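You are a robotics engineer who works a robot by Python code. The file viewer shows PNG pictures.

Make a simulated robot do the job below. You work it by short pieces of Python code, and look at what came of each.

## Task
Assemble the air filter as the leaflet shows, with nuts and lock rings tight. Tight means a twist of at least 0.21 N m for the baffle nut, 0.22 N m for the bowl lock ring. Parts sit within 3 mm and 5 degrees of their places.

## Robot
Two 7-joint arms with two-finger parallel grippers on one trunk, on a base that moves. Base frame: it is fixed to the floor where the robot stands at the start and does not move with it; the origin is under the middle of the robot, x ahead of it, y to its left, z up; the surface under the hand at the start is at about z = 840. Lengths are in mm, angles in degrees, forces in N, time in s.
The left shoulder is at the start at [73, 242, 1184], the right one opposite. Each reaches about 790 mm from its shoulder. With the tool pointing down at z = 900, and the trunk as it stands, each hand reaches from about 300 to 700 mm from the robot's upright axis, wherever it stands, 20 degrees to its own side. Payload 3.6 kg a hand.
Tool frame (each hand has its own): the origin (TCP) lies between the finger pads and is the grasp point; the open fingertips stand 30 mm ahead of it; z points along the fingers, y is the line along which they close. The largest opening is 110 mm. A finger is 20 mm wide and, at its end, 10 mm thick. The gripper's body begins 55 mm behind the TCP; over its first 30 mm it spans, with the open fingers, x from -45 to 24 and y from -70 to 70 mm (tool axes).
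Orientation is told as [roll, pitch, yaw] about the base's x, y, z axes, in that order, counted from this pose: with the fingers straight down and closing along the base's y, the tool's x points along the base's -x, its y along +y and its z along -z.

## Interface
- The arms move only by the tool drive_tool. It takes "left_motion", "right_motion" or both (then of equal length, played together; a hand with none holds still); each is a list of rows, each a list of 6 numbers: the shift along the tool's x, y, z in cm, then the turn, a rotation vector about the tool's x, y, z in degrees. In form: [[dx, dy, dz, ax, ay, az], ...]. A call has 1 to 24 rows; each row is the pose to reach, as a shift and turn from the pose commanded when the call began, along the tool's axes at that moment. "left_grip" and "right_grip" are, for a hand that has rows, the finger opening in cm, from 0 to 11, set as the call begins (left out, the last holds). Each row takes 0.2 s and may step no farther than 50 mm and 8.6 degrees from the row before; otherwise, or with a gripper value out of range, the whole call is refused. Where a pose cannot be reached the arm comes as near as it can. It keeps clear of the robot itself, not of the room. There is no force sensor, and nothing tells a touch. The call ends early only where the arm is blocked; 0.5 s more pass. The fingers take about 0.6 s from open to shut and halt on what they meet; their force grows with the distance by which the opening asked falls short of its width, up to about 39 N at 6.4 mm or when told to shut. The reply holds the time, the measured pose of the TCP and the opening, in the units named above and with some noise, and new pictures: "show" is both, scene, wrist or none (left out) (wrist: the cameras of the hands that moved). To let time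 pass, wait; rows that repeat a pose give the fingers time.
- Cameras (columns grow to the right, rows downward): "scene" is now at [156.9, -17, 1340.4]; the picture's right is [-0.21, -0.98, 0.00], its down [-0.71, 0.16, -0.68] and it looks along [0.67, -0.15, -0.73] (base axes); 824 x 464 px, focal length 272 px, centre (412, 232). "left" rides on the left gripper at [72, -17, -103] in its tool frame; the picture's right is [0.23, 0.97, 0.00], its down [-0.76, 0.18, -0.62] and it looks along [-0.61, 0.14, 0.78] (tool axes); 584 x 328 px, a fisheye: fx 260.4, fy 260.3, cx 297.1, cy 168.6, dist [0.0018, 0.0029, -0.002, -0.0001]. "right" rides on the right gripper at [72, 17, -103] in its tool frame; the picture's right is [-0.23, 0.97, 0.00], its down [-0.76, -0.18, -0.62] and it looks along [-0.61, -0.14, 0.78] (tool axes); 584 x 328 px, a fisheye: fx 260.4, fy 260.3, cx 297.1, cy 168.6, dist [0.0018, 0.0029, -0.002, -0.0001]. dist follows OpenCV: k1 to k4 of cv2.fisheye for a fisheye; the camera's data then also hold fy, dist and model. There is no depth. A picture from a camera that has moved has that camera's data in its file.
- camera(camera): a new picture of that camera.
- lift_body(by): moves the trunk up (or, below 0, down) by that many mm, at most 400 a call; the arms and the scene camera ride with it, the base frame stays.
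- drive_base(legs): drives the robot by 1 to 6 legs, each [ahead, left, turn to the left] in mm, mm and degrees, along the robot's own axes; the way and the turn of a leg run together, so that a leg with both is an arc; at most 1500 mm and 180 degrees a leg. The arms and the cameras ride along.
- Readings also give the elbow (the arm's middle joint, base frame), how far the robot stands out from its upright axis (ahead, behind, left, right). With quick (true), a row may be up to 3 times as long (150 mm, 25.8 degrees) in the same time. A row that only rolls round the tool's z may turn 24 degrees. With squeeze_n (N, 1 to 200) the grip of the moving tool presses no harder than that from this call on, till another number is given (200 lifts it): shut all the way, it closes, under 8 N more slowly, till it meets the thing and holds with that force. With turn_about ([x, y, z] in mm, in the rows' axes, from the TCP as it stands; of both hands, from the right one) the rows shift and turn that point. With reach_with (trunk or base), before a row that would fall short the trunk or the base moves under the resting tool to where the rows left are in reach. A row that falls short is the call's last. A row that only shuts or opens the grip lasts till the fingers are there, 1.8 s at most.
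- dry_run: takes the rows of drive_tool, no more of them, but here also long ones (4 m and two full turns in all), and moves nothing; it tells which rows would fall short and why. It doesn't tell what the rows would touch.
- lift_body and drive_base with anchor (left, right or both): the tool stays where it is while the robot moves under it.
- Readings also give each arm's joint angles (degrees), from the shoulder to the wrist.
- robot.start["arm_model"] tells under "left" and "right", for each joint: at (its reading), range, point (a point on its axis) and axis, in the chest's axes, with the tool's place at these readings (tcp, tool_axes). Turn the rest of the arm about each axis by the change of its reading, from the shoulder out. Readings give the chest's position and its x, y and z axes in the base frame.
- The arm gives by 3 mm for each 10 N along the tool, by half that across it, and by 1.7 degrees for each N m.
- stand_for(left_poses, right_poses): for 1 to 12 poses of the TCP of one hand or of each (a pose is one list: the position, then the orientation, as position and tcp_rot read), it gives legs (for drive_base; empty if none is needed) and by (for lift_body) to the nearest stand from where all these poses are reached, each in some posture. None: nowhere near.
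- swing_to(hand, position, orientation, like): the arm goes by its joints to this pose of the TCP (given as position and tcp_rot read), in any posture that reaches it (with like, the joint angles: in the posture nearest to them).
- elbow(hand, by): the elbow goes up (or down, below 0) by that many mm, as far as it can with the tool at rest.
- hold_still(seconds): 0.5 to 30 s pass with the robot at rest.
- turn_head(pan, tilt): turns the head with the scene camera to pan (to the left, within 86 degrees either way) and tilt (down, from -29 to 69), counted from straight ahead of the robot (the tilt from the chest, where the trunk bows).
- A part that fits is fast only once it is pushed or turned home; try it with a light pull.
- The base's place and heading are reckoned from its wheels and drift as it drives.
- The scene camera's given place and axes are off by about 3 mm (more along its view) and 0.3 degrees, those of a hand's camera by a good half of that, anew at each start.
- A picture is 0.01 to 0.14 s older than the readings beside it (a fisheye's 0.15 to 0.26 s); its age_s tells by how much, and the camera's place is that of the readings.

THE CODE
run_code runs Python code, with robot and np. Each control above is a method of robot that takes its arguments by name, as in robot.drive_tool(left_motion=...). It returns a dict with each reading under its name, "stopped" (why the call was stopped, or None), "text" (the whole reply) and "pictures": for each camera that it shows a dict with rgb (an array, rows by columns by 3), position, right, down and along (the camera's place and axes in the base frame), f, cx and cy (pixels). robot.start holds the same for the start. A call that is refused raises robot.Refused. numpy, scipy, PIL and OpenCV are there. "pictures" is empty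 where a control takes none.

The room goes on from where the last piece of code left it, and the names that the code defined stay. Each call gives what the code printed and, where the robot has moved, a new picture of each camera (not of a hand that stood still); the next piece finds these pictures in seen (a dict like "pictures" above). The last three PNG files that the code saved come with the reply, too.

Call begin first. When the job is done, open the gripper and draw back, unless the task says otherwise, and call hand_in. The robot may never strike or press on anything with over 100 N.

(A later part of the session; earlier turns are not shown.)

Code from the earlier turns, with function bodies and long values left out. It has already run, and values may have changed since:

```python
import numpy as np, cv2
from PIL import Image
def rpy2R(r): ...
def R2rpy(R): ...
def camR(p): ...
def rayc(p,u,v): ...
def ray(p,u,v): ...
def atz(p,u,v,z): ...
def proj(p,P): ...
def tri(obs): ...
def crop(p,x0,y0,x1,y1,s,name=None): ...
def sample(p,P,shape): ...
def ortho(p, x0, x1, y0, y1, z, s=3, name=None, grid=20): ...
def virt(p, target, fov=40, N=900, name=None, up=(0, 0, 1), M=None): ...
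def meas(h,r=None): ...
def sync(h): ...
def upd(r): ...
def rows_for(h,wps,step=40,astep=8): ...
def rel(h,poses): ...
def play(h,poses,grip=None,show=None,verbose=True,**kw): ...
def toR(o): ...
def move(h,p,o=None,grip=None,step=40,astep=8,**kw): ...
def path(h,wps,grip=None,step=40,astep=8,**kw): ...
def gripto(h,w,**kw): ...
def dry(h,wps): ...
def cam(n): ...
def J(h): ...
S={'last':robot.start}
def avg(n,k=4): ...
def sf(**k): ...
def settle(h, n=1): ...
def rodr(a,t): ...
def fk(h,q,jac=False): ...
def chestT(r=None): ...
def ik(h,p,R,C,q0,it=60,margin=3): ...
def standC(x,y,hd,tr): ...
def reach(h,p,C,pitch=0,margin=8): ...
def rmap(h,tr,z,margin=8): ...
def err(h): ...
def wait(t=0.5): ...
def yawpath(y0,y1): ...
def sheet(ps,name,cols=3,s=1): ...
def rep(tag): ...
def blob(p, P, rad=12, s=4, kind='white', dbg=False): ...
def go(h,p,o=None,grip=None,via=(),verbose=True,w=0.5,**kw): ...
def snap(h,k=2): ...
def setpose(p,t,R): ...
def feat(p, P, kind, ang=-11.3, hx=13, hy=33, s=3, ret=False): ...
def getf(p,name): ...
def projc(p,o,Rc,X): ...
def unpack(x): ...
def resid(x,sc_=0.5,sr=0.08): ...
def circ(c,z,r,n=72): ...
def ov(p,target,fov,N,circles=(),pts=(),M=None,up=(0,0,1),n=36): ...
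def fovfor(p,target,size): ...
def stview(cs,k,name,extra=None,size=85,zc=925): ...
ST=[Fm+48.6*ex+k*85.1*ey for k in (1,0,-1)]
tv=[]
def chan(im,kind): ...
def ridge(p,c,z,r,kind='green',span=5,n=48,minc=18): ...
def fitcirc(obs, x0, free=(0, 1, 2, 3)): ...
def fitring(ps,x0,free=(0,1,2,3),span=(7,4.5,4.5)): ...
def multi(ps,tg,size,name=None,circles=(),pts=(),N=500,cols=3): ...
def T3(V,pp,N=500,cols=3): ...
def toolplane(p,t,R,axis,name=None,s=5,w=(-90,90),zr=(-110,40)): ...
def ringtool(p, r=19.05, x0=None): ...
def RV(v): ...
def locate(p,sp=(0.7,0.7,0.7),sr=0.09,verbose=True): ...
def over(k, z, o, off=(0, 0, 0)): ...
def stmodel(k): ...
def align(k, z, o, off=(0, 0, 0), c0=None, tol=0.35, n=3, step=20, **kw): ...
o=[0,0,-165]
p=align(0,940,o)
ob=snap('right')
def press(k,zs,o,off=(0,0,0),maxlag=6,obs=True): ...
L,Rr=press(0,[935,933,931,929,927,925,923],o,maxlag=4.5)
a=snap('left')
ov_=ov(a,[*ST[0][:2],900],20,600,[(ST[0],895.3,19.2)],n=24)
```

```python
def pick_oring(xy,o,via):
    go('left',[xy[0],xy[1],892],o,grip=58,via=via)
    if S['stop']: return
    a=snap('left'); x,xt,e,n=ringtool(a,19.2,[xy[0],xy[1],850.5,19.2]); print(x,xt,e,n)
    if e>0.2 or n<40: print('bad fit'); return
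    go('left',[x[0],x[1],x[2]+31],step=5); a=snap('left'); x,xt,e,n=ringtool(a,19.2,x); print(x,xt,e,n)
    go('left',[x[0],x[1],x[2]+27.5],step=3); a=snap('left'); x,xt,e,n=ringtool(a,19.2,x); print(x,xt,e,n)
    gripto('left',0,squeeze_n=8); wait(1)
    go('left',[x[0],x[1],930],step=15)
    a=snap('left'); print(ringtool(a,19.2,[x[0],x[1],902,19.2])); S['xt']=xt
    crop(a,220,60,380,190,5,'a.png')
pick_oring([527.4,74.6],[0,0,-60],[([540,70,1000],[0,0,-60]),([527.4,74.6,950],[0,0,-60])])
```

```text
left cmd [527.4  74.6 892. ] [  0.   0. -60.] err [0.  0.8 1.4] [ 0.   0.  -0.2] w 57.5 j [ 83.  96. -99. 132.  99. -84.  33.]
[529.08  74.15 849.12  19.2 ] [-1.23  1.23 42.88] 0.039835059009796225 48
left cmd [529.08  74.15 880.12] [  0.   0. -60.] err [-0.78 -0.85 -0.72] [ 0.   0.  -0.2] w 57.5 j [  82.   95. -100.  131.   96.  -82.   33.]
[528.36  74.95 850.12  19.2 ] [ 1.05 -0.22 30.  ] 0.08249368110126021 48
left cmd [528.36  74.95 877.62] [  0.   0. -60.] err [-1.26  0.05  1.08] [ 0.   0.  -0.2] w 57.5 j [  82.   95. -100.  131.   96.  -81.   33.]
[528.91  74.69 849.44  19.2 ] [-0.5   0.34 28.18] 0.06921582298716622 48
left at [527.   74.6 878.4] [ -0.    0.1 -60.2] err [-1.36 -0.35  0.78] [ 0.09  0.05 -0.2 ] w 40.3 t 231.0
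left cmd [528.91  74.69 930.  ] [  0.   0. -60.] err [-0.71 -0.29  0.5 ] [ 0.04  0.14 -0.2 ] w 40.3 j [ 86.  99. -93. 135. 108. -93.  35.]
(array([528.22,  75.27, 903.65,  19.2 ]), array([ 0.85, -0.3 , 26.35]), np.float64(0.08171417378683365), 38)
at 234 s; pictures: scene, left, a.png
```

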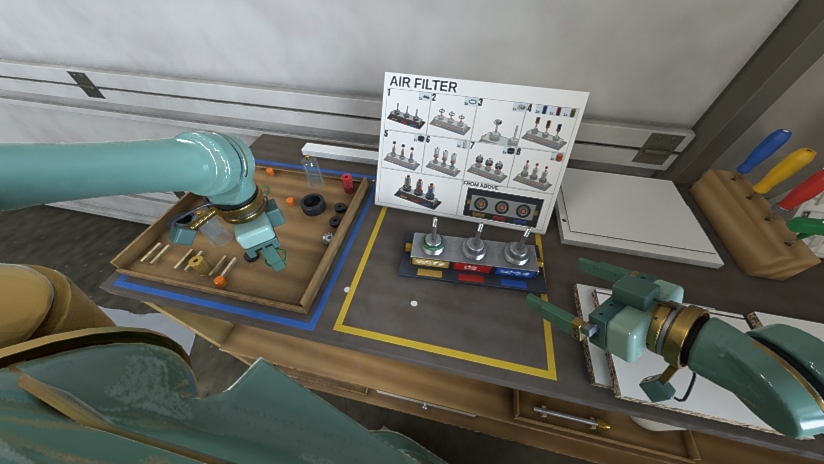

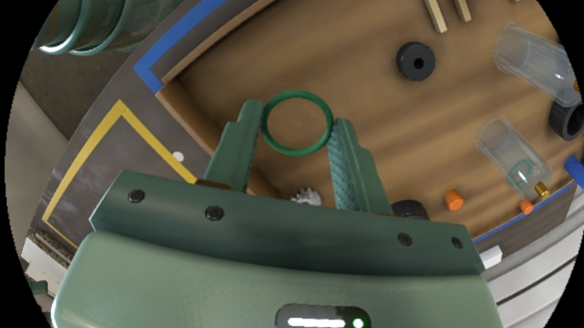

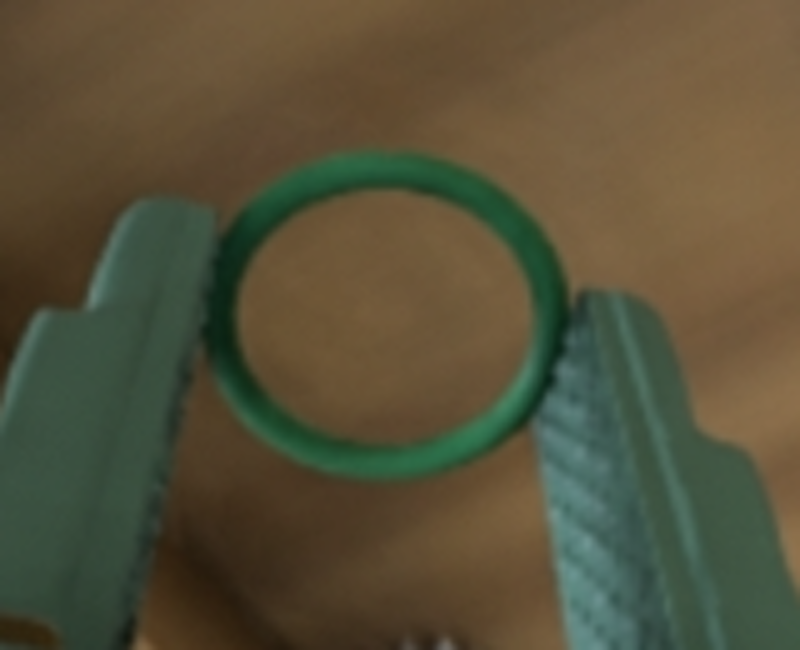

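```python
o=[0,0,-75]; off=(0.3,-0.3,0)
go('left',over(1,1015,o),o,via=[([530,75,1015],[0,0,-60]),([560,-100,1015],o)],w=0)
p=align(1,938,o,off); ob=snap('right')
print(ringtool(p,19.2,[*ST[1][:2],911,19.2]))
L,Rr=press(1,[933,930,927,925],o,off,maxlag=2)
sheet([ov(q,[*ST[1][:2],900],30,400)['ov'] for q in L]+[ov(q,[*ST[1][:2],900],14,400)['ov'] for q in Rr],'a.png',len(L))
```

```text
left cmd [ 544.52 -315.22 1015.  ] [  0.   0. -75.] err [ 0.58 -0.18 -0.5 ] [-0.03  0.1  -0.2 ] w 40.3 j [  99.   23.  -87.   90.  128. -114.   60.]
 align z 938 e [ 1.25 -0.3  -0.8 ] rot [ 0.02 -0.04 -0.04]
 align z 938 e [ 0.04  0.12 -0.64] rot [ 0.02 -0.04 -0.05]
(array([ 544.27, -314.38,  911.62,   19.2 ]), array([ 1.06, -0.42, 25.74]), np.float64(0.07920856145448951), 35)
 z 933 true z 932.4 read z 934.0 e [-0.76  0.18 -0.61] rot [-0.   -0.01 -0.09] w 40.3
 z 930 true z 928.9 read z 931.6 e [-0.76 -0.29 -1.08] rot [-0.   -0.01 -0.07] w 40.3
 z 927 true z 926.3 read z 928.1 e [-1.3  -0.56 -0.68] rot [-0.01  0.   -0.08] w 40.3
 z 925 true z 924.1 read z 924.3 e [-1.34 -0.45 -0.9 ] rot [-0.    0.   -0.08] w 40.3
at 245 s; pictures: scene, left, a.png
```

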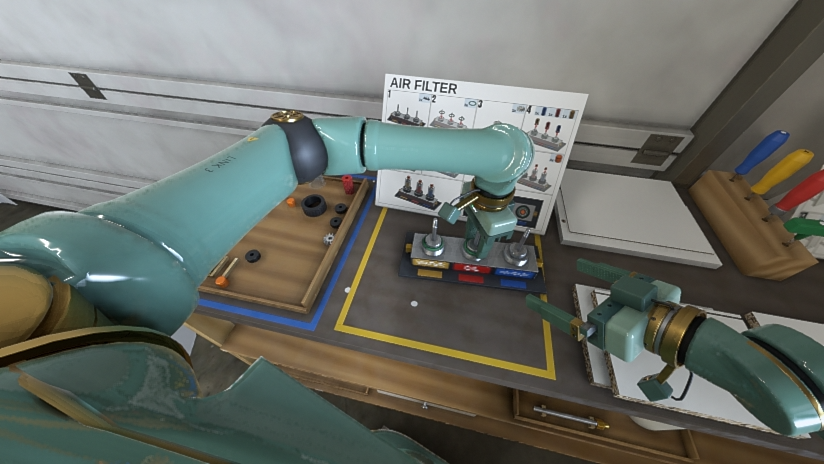

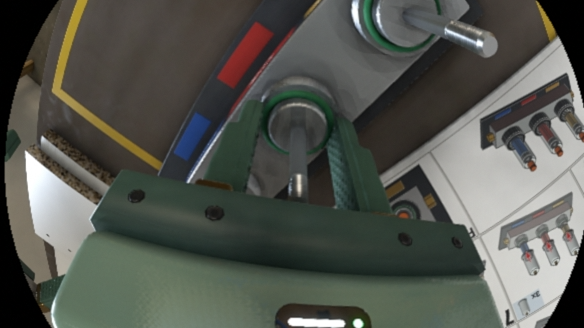

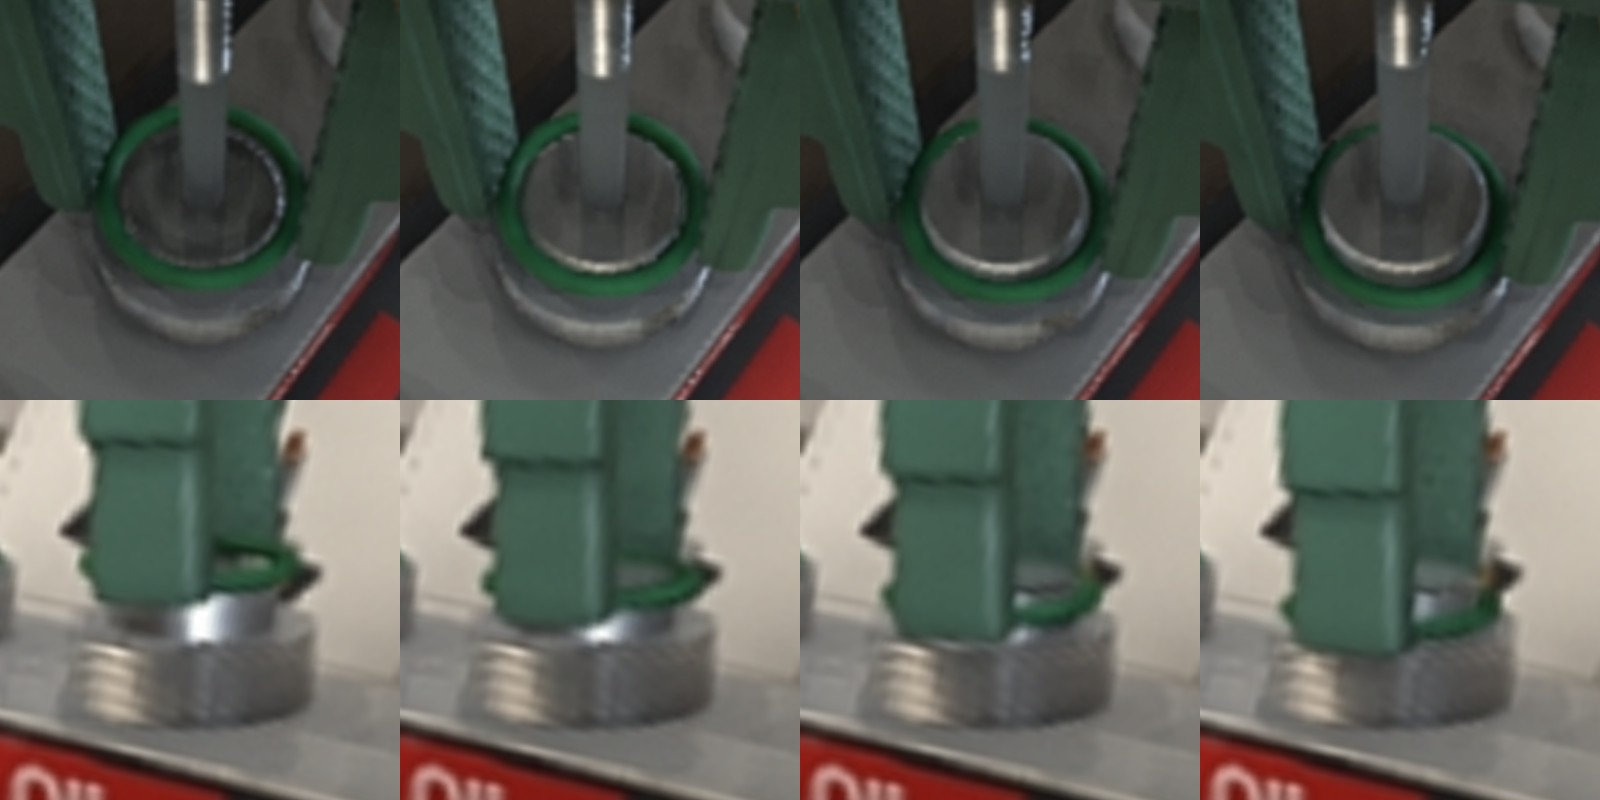

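```python
gripto('left',54); wait(0.5)
go('left',over(1,1015,o),o,step=20)
a=snap('left'); locate(a); ob=snap('right')
sheet([ov(a,[*ST[1][:2],900],20,600,[(ST[1],895.5,19.2)],n=24)['ov'],ov(ob,[*ST[1][:2],900],12,600)['ov']],'b.png',2)
go('left',[785,204,1000],[0,0,-15],via=[([570,-100,1030],o),([700,100,1030],[0,0,-30])])
a=snap('left'); ortho(a,680,900,80,340,850,3,'a.png');
```

```text
left at [ 543.  -315.6  924.7] [  0.1  -0.1 -75.2] err [-0.88 -0.41 -0.3 ] [-0.07 -0.12 -0.2 ] w 54.4 t 245.3
left cmd [ 544.52 -315.22 1015.  ] [  0.   0. -75.] err [ 0.58 -1.58  1.  ] [-0.07 -0.12 -0.2 ] w 54.4 j [  98.   23.  -86.   90.  128. -114.   60.]
locate ['red', 'blu'] d [ 0.98 -1.11  0.51 -0.06 -0.03 -0.03] res px [ 0.1  0.1 -0.1  0. ]
left cmd [ 785.  204. 1000.] [  0.   0. -15.] err [-0.9  0.2  1.4] [ 0.1  -0.03  0.  ] w 54.4 j [  93.   74.  -80.   56.  124. -114.   35.]
at 253 s; pictures: scene, left, b.png, a.png
```

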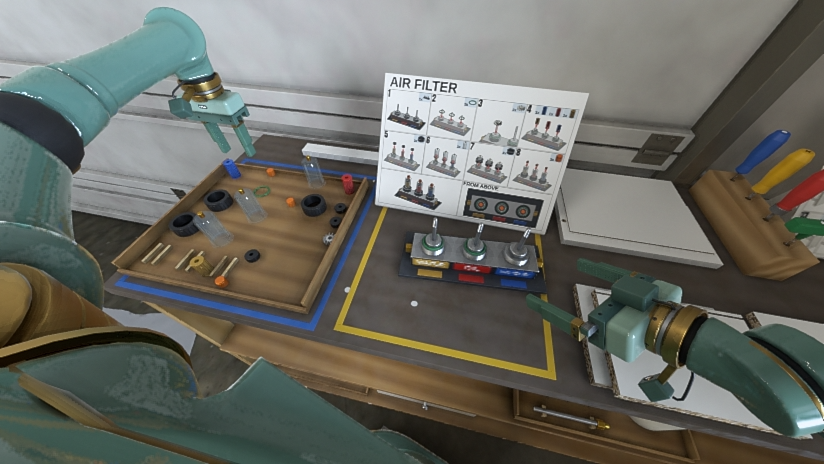

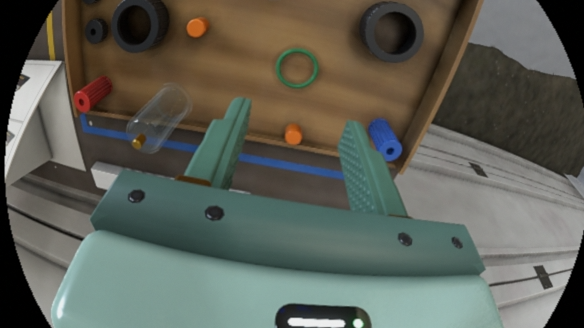

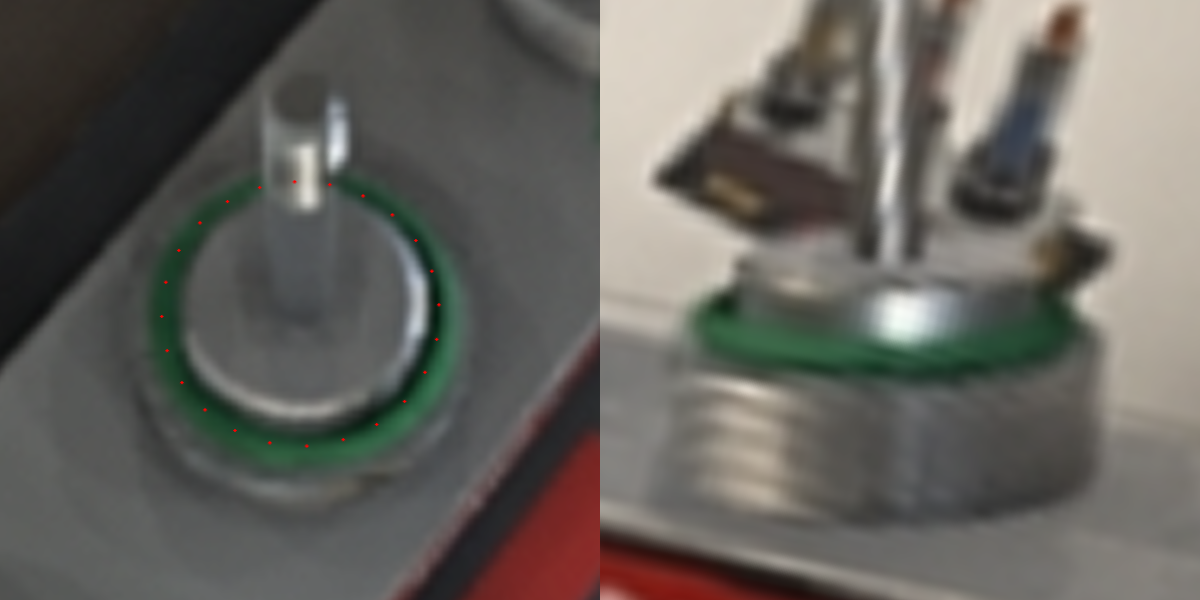

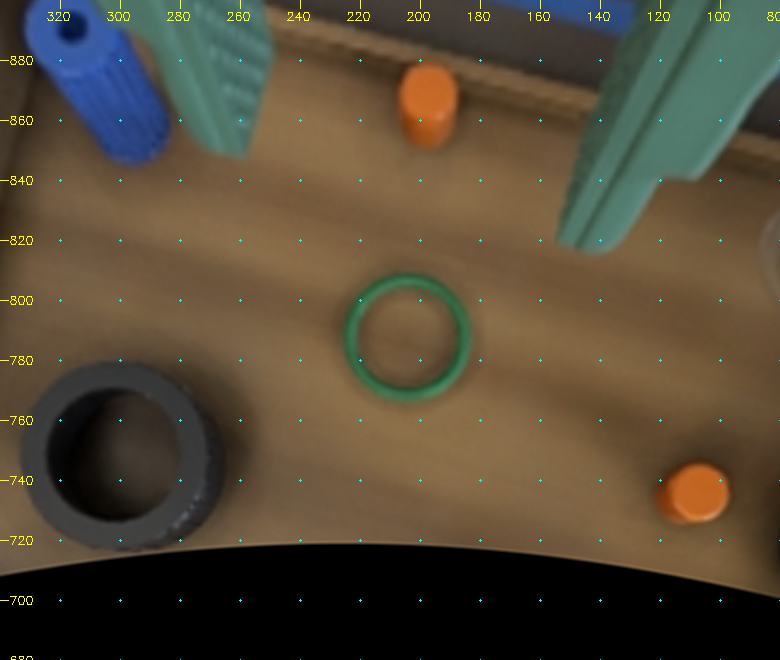

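```python
pick_oring([787.5,204],[0,0,-105],[([787.5,204,1000],[0,0,-105])])
```

```text
left cmd [787.5 204.  892. ] [   0.    0. -105.] err [ 0.1 -0.5  0.8] [ 0.1  -0.03  0.1 ] w 58.2 j [ 74.  69. -74.  50. 117. -95. -67.]
[786.8  203.87 849.45  19.2 ] [-0.31 -0.64 42.55] 0.05424276921274718 48
left cmd [786.8  203.87 880.45] [   0.    0. -105.] err [-0.3  -0.37  0.05] [ 0.1  -0.03  0.1 ] w 58.2 j [ 73.  69. -74.  49. 116. -93. -68.]
[786.89 203.71 850.2   19.2 ] [-0.13  0.13 30.25] 0.05756227464141617 48
left cmd [786.89 203.71 877.7 ] [   0.    0. -105.] err [-0.49 -0.31 -0.2 ] [ 0.1  -0.03  0.1 ] w 58.4 j [ 72.  68. -73.  48. 116. -93. -68.]
[786.59 203.68 849.79  19.2 ] [-0.11 -0.29 27.91] 0.09101284185542369 48
left at [785.1 202.7 878.8] [  -0.1    0.1 -104.9] err [-1.79 -1.01  1.1 ] [0.12 0.07 0.1 ] w 42.2 t 261.5
left cmd [786.59 203.68 930.  ] [   0.    0. -105.] err [-0.19 -0.48  0.8 ] [0.12 0.07 0.1 ] w 42.2 j [  80.   72.  -75.   53.  119. -101.  -62.]
(array([786.48, 203.88, 902.98,  19.2 ]), array([ 0.16, -0.16, 27.02]), np.float64(0.18185369872085033), 43)
at 264 s; pictures: scene, left, a.png
```

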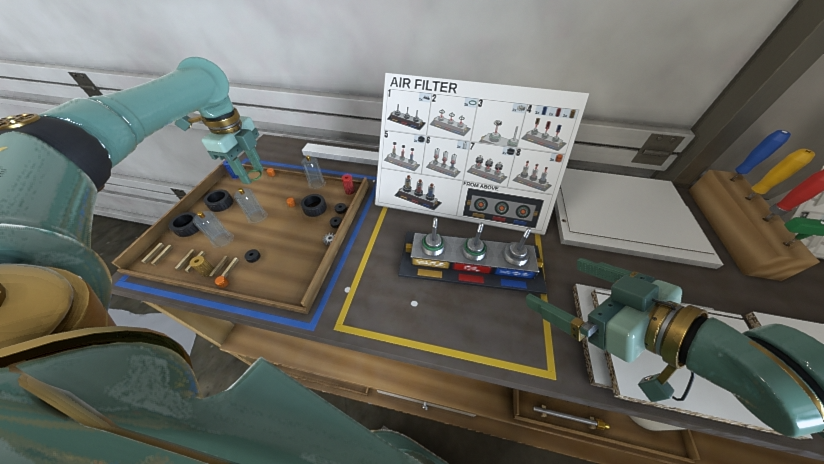

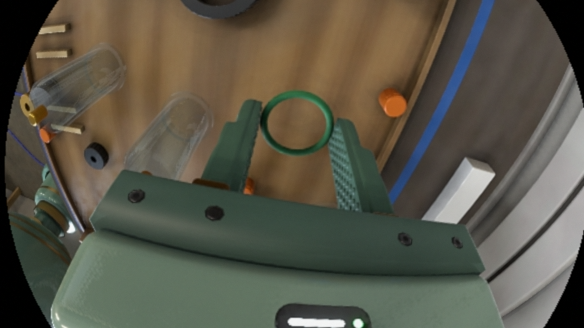

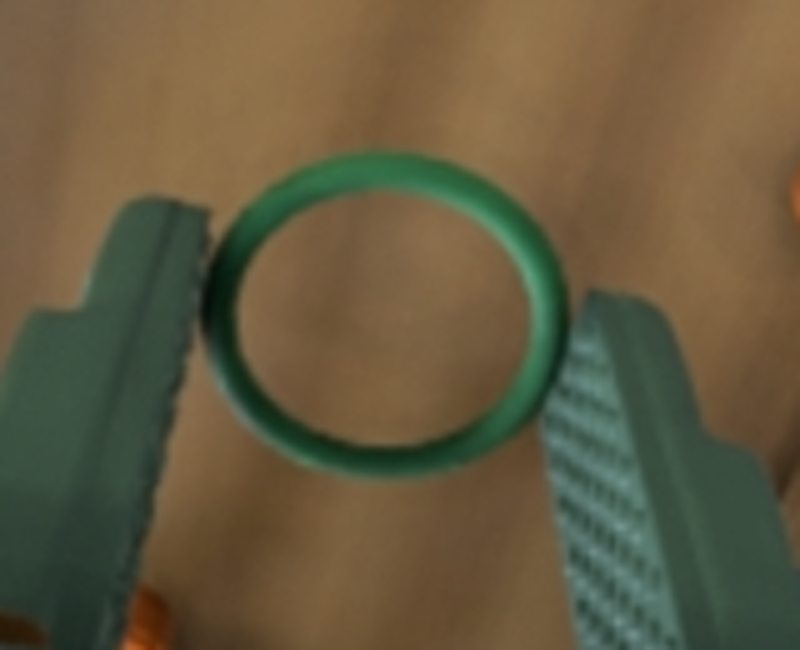

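```python
o=[0,0,-75]; off=(0.0,-0.2,0)
go('left',over(1,1020,o),o,via=[([786,204,1020],[0,0,-105]),([650,50,1030],o),([560,-150,1020],o)],w=0)
r=dry('left',[(over(2,1020,o),o),(over(2,925,o),o)])
if 'every row' in r['text']:
    go('left',over(2,1015,o),o,w=0)
    go('left',over(2,945,o,off),o,step=20,w=0)
    p=align(2,938,o,off,n=0,step=4); S['c'][:2]-=0.4*(p['pose'][0]-over(2,938,o,off))[:2]
    L,Rr=press(2,[933,930,927,925],o,off,maxlag=2)
    sheet([ov(q,[*ST[2][:2],900],30,400)['ov'] for q in L]+[ov(q,[*ST[2][:2],900],16,400)['ov'] for q in Rr],'a.png',len(L))
```

```text
left cmd [ 544.52 -315.22 1020.  ] [  0.   0. -75.] err [-0.02 -0.88 -0.1 ] [ 0.19  0.05 -0.1 ] w 42.2 j [ 100.   23.  -88.   90.  129. -114.   60.]
every row is in reach
left cmd [ 528.56 -398.81 1015.  ] [  0.   0. -75.] err [-1.66 -1.39 -0.2 ] [ 0.1   0.03 -0.1 ] w 42.2 j [  98.    6.  -86.   71.  127. -115.   58.]
left cmd [ 528.75 -398.76  945.  ] [  0.   0. -75.] err [ 0.75 -1.84  0.  ] [ 0.22 -0.05 -0.1 ] w 42.2 j [  90.    6.  -88.   70.  117. -108.   54.]
 align z 938 e [-0.46 -0.29  0.11] rot [-0.01  0.01  0.01]
 z 933 true z 934.1 read z 933.3 e [-1.01  0.13  1.12] rot [0.   0.02 0.  ] w 42.2
 z 930 true z 930.0 read z 929.7 e [-0.72  0.31  0.03] rot [ 0.    0.02 -0.  ] w 42.2
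 z 927 true z 927.5 read z 927.1 e [-0.2   0.11  0.5 ] rot [-0.    0.01  0.  ] w 42.2
 z 925 true z 925.1 read z 926.4 e [-0.56  0.26  0.12] rot [ 0.    0.01 -0.  ] w 42.2
at 277 s; pictures: scene, left, a.png
```

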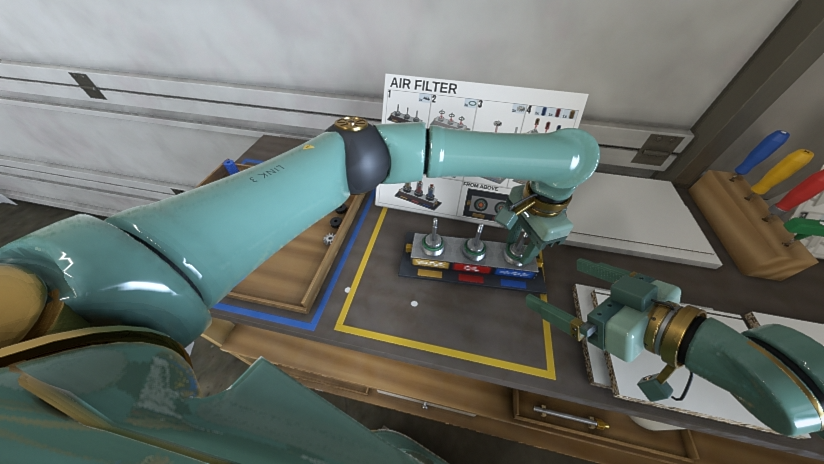

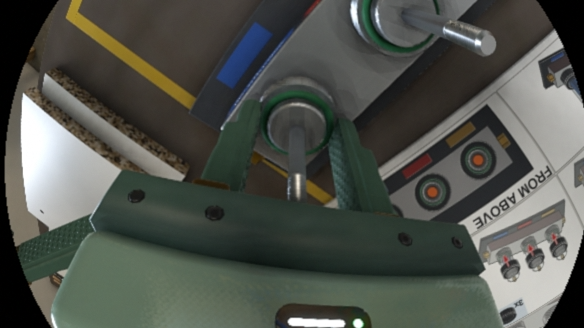

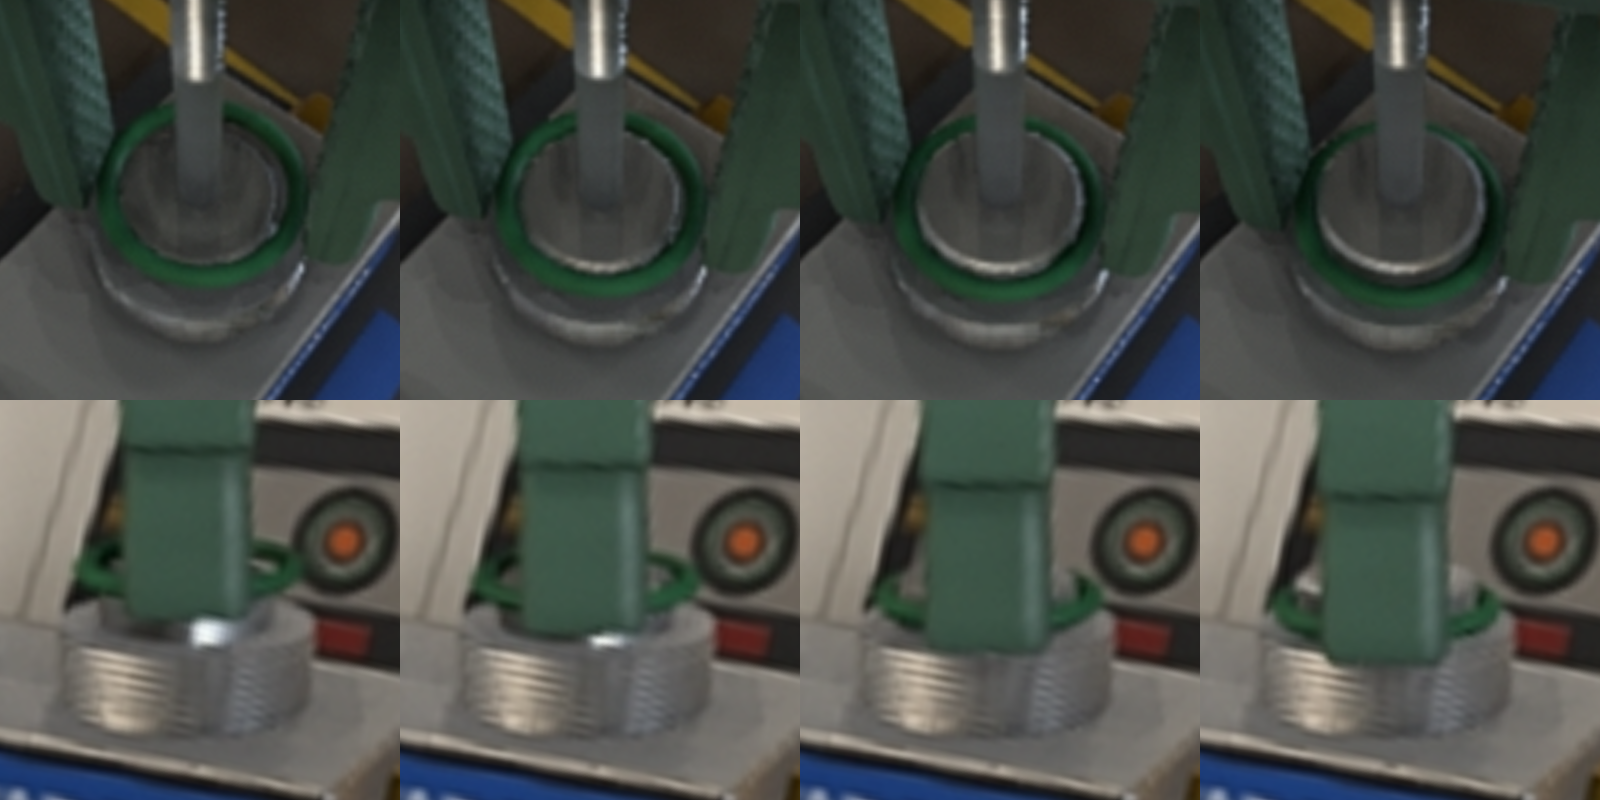

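```python
gripto('left',54); wait(0.5)
go('left',over(2,1020,o),o,step=20,w=0)
go('left',[612.2,-3.1,925],[0,0,-105],grip=41,via=[([560,-150,1020],o),([612,-3,1010],[0,0,-105])])
ob=snap('right'); virt(ob,[545,-320,905],42,1300,'b.png',M=450)
a=snap('left'); multi([a],[612.2,-3.1,855],90,'a.png',circles=[([612.2,-3.1],857,16),([612.2,-3.1],857,4.5)],cols=1,N=800);
```

```text
left at [ 527.8 -399.3  923.8] [ -0.    0.2 -75.1] err [-1.13 -0.66 -1.2 ] [ 0.19  0.05 -0.1 ] w 54.2 t 277.7
left cmd [ 528.56 -398.81 1020.  ] [  0.   0. -75.] err [ 0.64 -0.19 -0.1 ] [ 0.1   0.03 -0.1 ] w 54.2 j [  99.    6.  -86.   71.  127. -115.   58.]
left cmd [612.2  -3.1 925. ] [   0.    0. -105.] err [-1.9 -0.7  0.7] [ 0.26 -0.17  0.1 ] w 42.3 j [  76.   77.  -79.  116.  112. -100.   -5.]
at 284 s; pictures: scene, left, b.png, a.png
```

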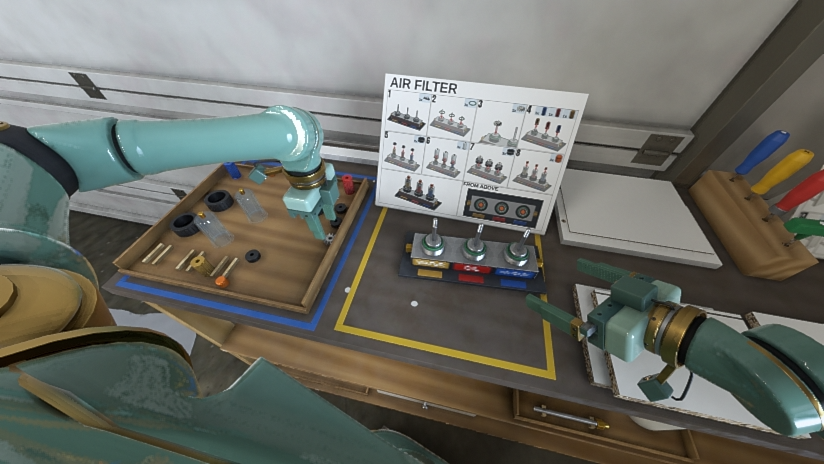

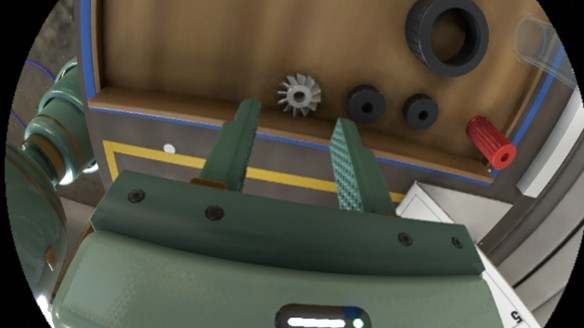

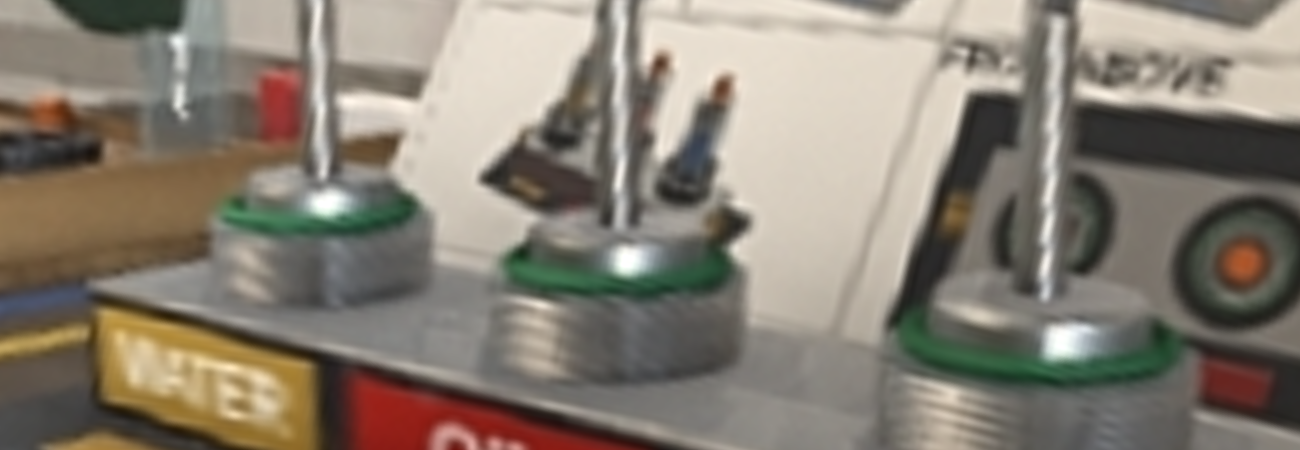

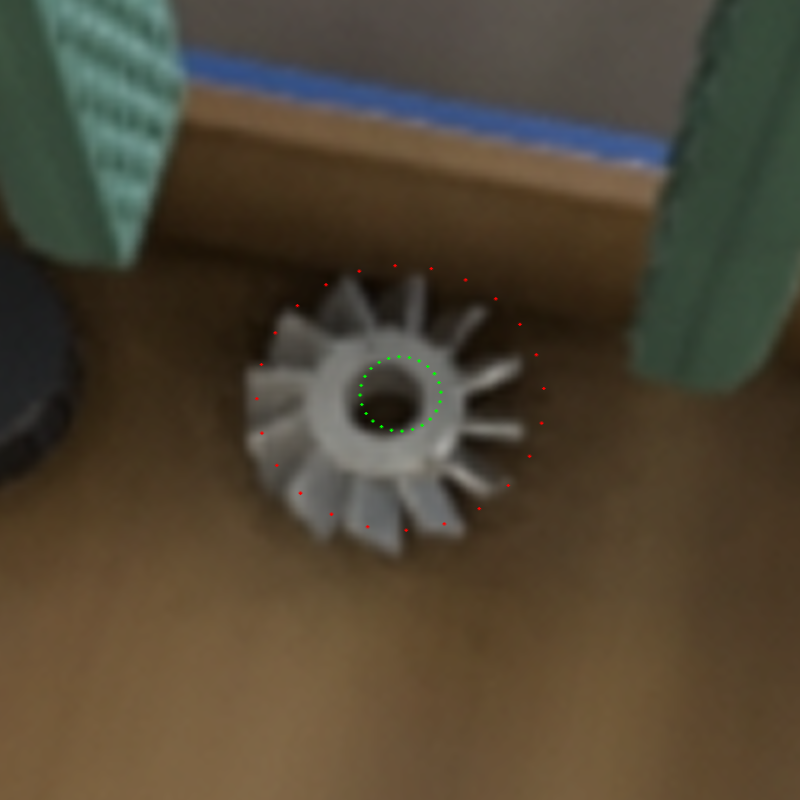

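```python
lib9=r'''
from scipy.ndimage import gaussian_filter1d
def edge(p,c,z,r,kind='white',sign=1,span=3,n=48,minc=4,arc=None):
    # sign +1: channel is higher inside. arc=(centre deg, half width deg) in base azimuth
    a=np.linspace(0,2*np.pi,n,endpoint=False) if arc is None else np.radians(arc[0]+np.linspace(-arc[1],arc[1],n))
    d=np.arange(-span-1,span+1.01,0.125)
    A,Dd=np.meshgrid(a,d,indexing='ij'); P=np.c_[(c[0]+(r+Dd)*np.cos(A)).ravel(),(c[1]+(r+Dd)*np.sin(A)).ravel(),np.full(A.size,z)]
    f=chan(sample(p,P,A.shape),kind); g=-sign*gaussian_filter1d(f,3,axis=1,order=1)*8; out=[]
    for i in range(n):
        gi=g[i,8:-8]; k=np.argmax(gi)
        if gi[k]<minc or k==0 or k==len(gi)-1: continue
        k+=8; lo=max(0,k-6); w=np.clip(g[i,lo:k+7]-0.5*g[i,k],0,None); dd=(w*d[lo:k+7]).sum()/w.sum()
        out.append(proj(p,[c[0]+(r+dd)*np.cos(a[i]),c[1]+(r+dd)*np.sin(a[i]),z])[0])
    return np.array(out)
def fitedge(ps,x0,free=(0,1,3),kind='white',sign=1,span=(3,1.5,1.2),arc=None,**kw):
    x=np.array(x0,float)
    for sp in span:
        o=[(p,edge(p,x,x[2],x[3],kind,sign,sp,arc=(None if arc is None else (camaz(p,x)+arc[0],arc[1])),**kw)) for p in ps]
        x,e,n=fitcirc(o,x,free)
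    return x,round(e,2),n
def camaz(p,x):
    d=np.array(p['position'])[:2]-x[:2]; return np.degrees(np.arctan2(d[1],d[0]))
def intool(p,X):
    t,R=p['pose']; return R.T@(np.array(X[:3])-t)
def toolpt(p,xt):
    t,R=p['pose']; return t+R@np.array(xt,float)
'''
open('lib9.py','w').write(lib9); exec(lib9)
x,e,n=fitedge([a],[613.9,-3,857,4.6],sign=-1,span=(2,1.2,1.2)); print(x,e,n)
go('left',[x[0],x[1],890],step=15); a2=snap('left')
print(fitedge([a2],x,sign=-1,span=(2,1.2,1.2)))
print(fitedge([a,a2,tv[1],tv[0]],x,free=(0,1,2,3),sign=-1,span=(2,1.2,1.2)))
print(fitedge([a2],[x[0],x[1],857,9],sign=1,span=(1.5,1.2,1.2)))
multi([a2],[x[0],x[1],855],80,'a.png',circles=[(x,857,15.5),(x,857,4.6)],cols=1,N=800);
```

```text
[614.    -2.47 857.     4.31] 0.05 48
left cmd [614.    -2.47 890.  ] [   0.    0. -105.] err [-0.6   0.97  0.7 ] [0.22 0.04 0.  ] w 41.6 j [ 72.  75. -80. 113. 106. -94.  -8.]
(array([612.87,  -3.11, 857.  ,   4.31]), np.float64(0.05), 48)
(array([612.42,  -2.84, 857.26,   4.22]), np.float64(0.47), 160)
(array([612.66,  -2.84, 857.  ,   8.78]), np.float64(0.23), 46)
at 286 s; pictures: scene, left, a.png
```

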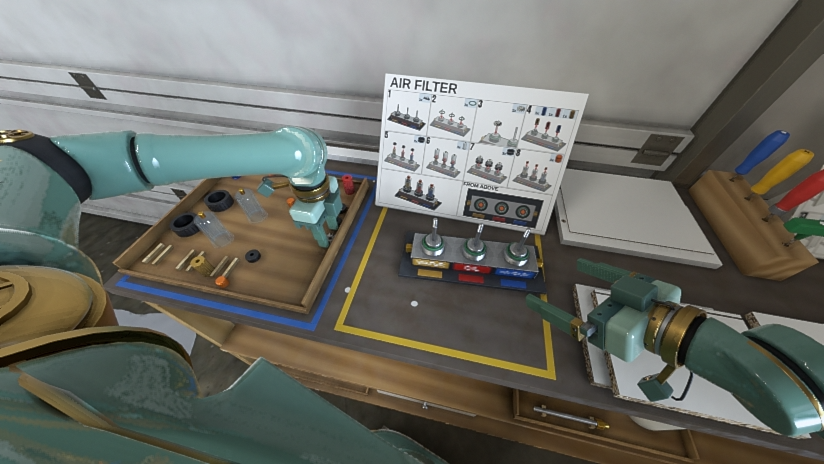

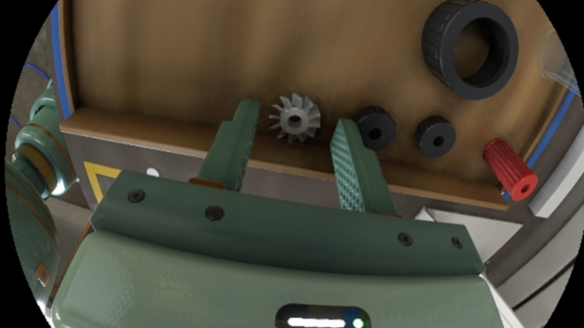

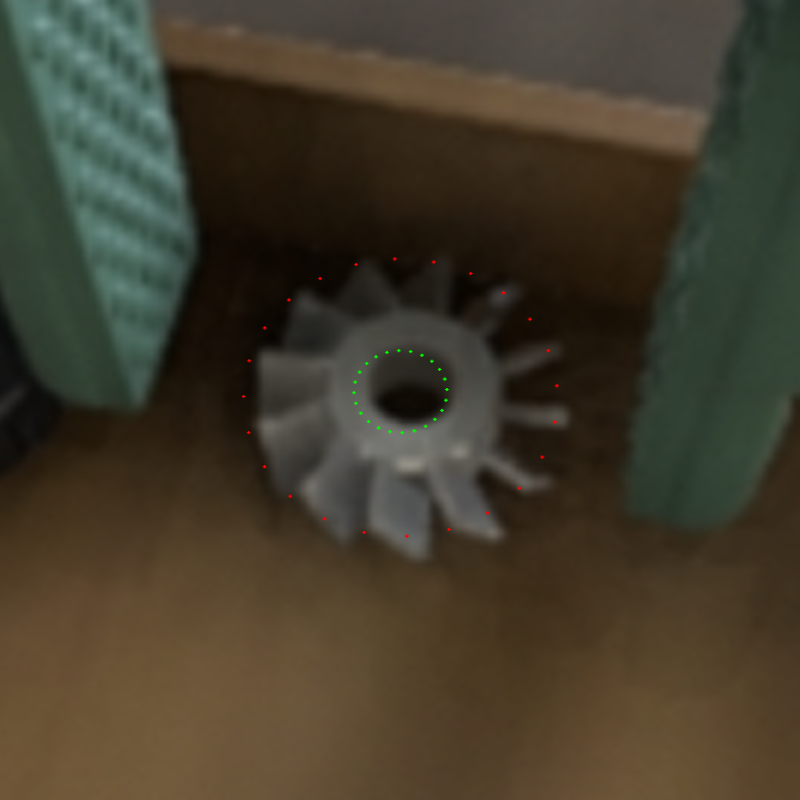

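```python
go('left',[612.9,-3.0,878.3],step=6); a=snap('left')
x,e,n=fitedge([a],[612.9,-3,857,4.3],sign=-1,span=(2,1.2,1.2)); print(x,e,n,intool(a,x))
gripto('left',0,squeeze_n=15); wait(1)
go('left',[612.9,-3.0,950],step=15); a=snap('left')
x,e,n=fitedge([a],[612.9,-3,950-21.3,4.3],sign=-1,span=(2,1.2,1.2)); print(x,e,n,intool(a,x))
multi([a],x[:3],60,'a.png',circles=[(x,x[2],15.5),(x,x[2],4.3)],cols=1,N=700);
```

```text
left cmd [612.9  -3.  878.3] [   0.    0. -105.] err [-0.2 -0.9  0.9] [0.22 0.04 0.  ] w 41.6 j [ 71.  74. -80. 112. 104. -92.  -9.]
[613.04  -2.56 857.     4.33] 0.04 48 [ 0.47  0.02 21.3 ]
left at [613.   -3.7 879.4] [  -0.2    0.2 -105. ] err [ 0.1 -0.7  1.1] [0.24 0.14 0.  ] w 28.9 t 287.8
left cmd [612.9  -3.  950. ] [   0.    0. -105.] err [ 0.8 -0.3  0.2] [0.24 0.14 0.  ] w 28.9 j [  79.   77.  -76.  116.  117. -105.   -3.]
[612.83  -2.97 928.7    4.39] 0.05 48 [ 0.01 -0.08 21.3 ]
at 291 s; pictures: scene, left, a.png
```

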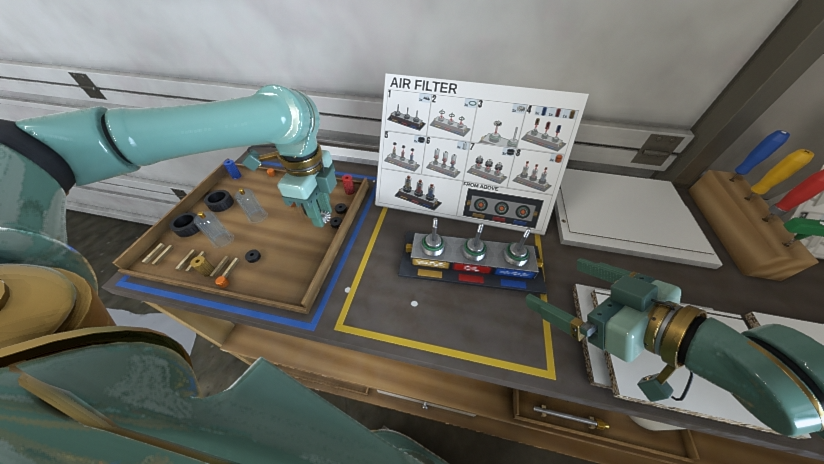

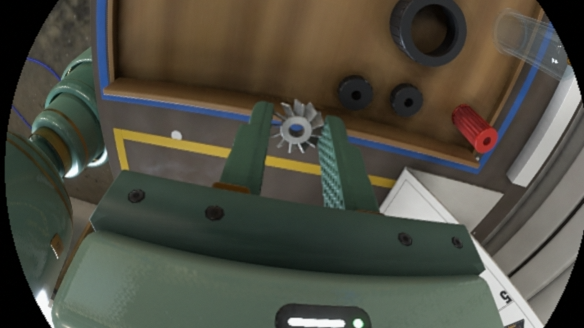

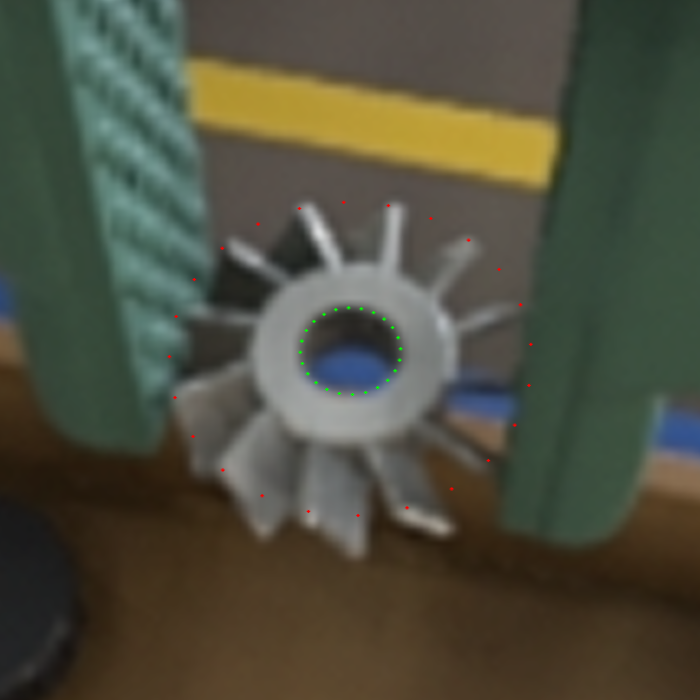

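```python
o=[0,0,-65]; off=(0,-0.1,0)
go('left',over(0,1012,o,off),o,via=[([612,-3,1015],[0,0,-105])],w=0)
go('left',over(0,1000,o,off),o,step=4,w=0)
p=align(0,996.5,o,off,step=2,tol=0.3); ob=snap('right')
tg=[*ST[0][:2],966]
sheet([ov(p,tg,24,700,[(ST[0],964,3),(ST[0],944,4.1)],n=24)['ov'],ov(ob,tg,11,700)['ov']],'a.png',2)
```

```text
left cmd [ 560.56 -231.59 1012.  ] [  0.   0. -65.] err [-1.06 -0.31  1.  ] [0.05 0.13 0.2 ] w 28.9 j [  98.   38.  -87.  104.  128. -114.   69.]
left cmd [ 560.56 -231.59 1000.  ] [  0.   0. -65.] err [-1.36 -1.51 -0.1 ] [0.14 0.18 0.1 ] w 28.9 j [  96.   38.  -87.  104.  126. -113.   68.]
 align z 996.5 e [-0.82 -0.25 -0.26] rot [0.04 0.02 0.03]
 align z 996.5 e [ 0.22  0.14 -0.42] rot [0.04 0.   0.04]
at 296 s; pictures: scene, left, a.png
```

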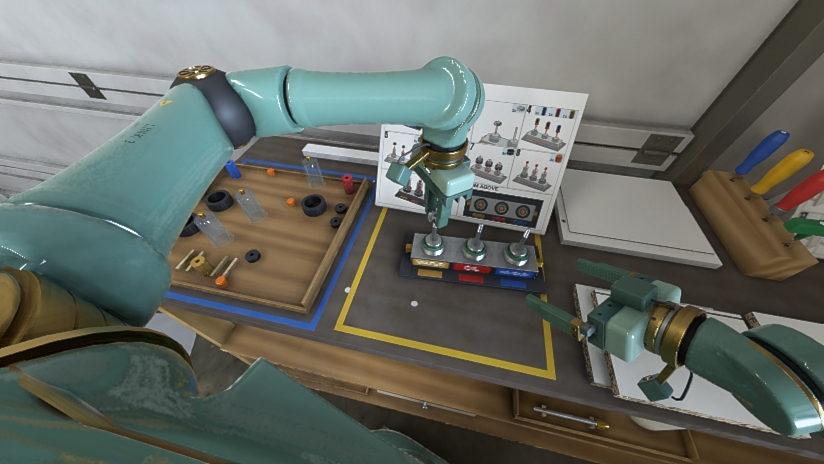

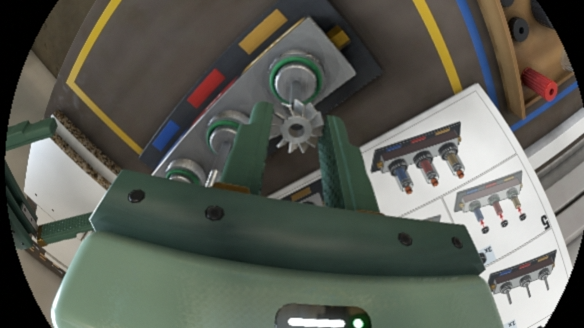

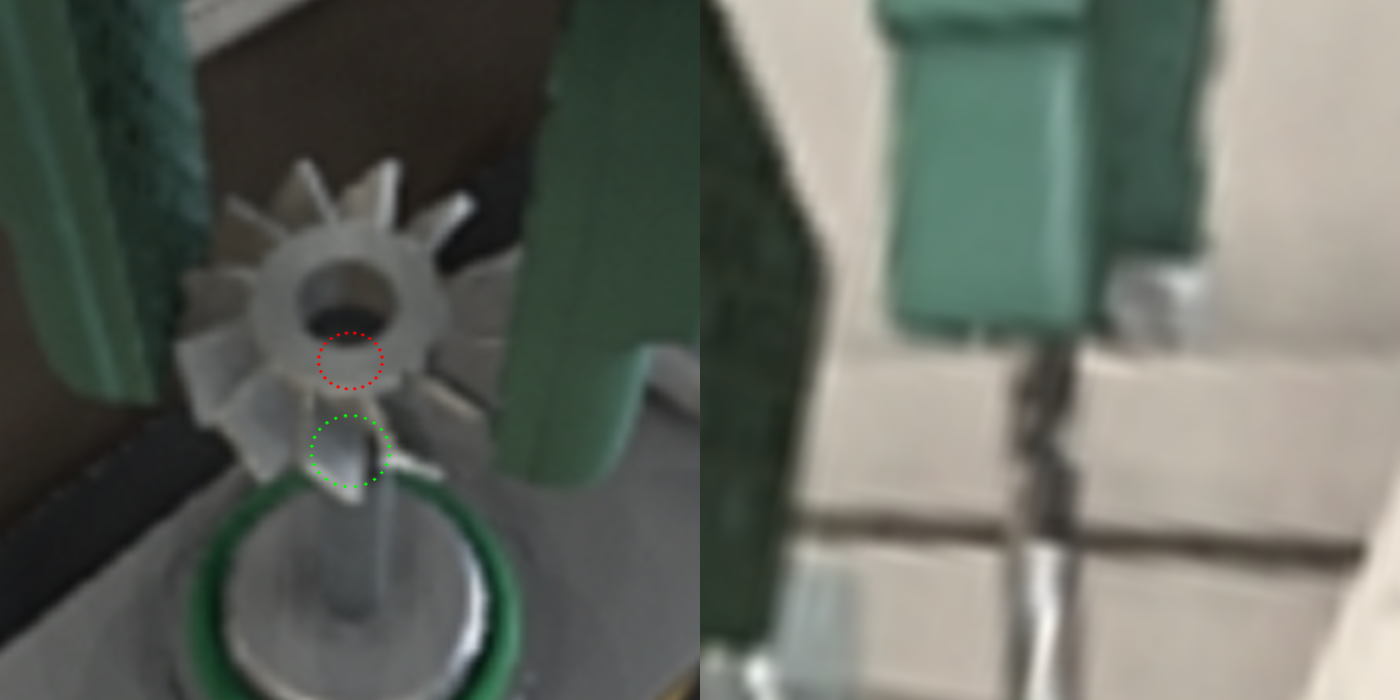

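```python
L,Rr=press(0,[994,992,990,987,983],o,off,maxlag=2)
sheet([ov(q,[*ST[0][:2],964],24,400)['ov'] for q in L]+[ov(q,[*ST[0][:2],964],11,400)['ov'] for q in Rr],'a.png',len(L))
```

```text
z 994 true z 996.4 read z 995.7 e [ 0.61 -0.08  2.41] rot [ 0.02 -0.    0.06] w 28.9
at 297 s; pictures: scene, a.png
```

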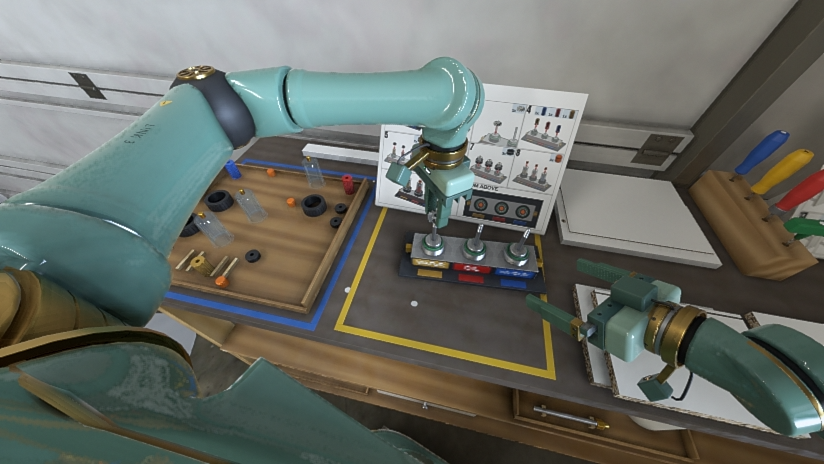

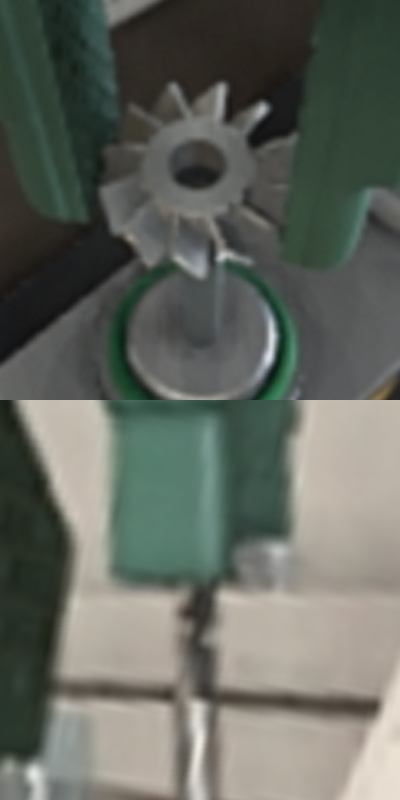

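```python
def truez(verbose=False):
    p=snap('left',1); locate(p,sp=(1.2,1.2,4),sr=0.12,verbose=verbose); return p
def search(k,z,o,off,zdrop,radii=(0.6,1.1,1.6),n=8):
    base=over(k,z,o,off)+S['c']; R=toR(o)
    for rad in radii:
        for i in range(n):
            a=2*np.pi*i/n; d=rad*(np.cos(a)*R[:,0]+np.sin(a)*R[:,1])
            go('left',base+d,o,verbose=False); p=truez()
            e=p['pose'][0]-over(k,z,o,off)
            print('  r',rad,'a',round(np.degrees(a)),'true z %.1f'%p['pose'][0][2],'e tool',(R.T@e)[:2])
            if p['pose'][0][2]<zdrop:
                S['c']=S['c']+d; return True
    return False
print(search(0,993.5,o,off,995.0,radii=(0.7,1.3)))
p=truez(True); ob=snap('right')
sheet([ov(p,tg,24,700,[(ST[0],964,3),(ST[0],944,4.1)],n=24)['ov'],ov(ob,tg,11,700)['ov']],'a.png',2)
```

```text
r 0.7 a 0 true z 996.5 e tool [-0.64  0.56]
  r 0.7 a 45 true z 996.5 e tool [-0.56  0.57]
  r 0.7 a 90 true z 996.9 e tool [-0.37  0.42]
  r 0.7 a 135 true z 996.4 e tool [-0.26  0.43]
  r 0.7 a 180 true z 996.5 e tool [-0.31  0.4 ]
  r 0.7 a 225 true z 996.1 e tool [-0.53  0.57]
  r 0.7 a 270 true z 996.2 e tool [-0.47  0.46]
  r 0.7 a 315 true z 996.7 e tool [-0.46  0.29]
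  r 1.3 a 0 true z 994.7 e tool [ 0.7  -0.08]
True
locate ['red', 'yel', 'blu'] d [-0.48 -0.81  1.08  0.02  0.    0.05] res px [-0.1  0.2  0.  -0.1  0.1 -0.1]
at 305 s; pictures: scene, a.png
```

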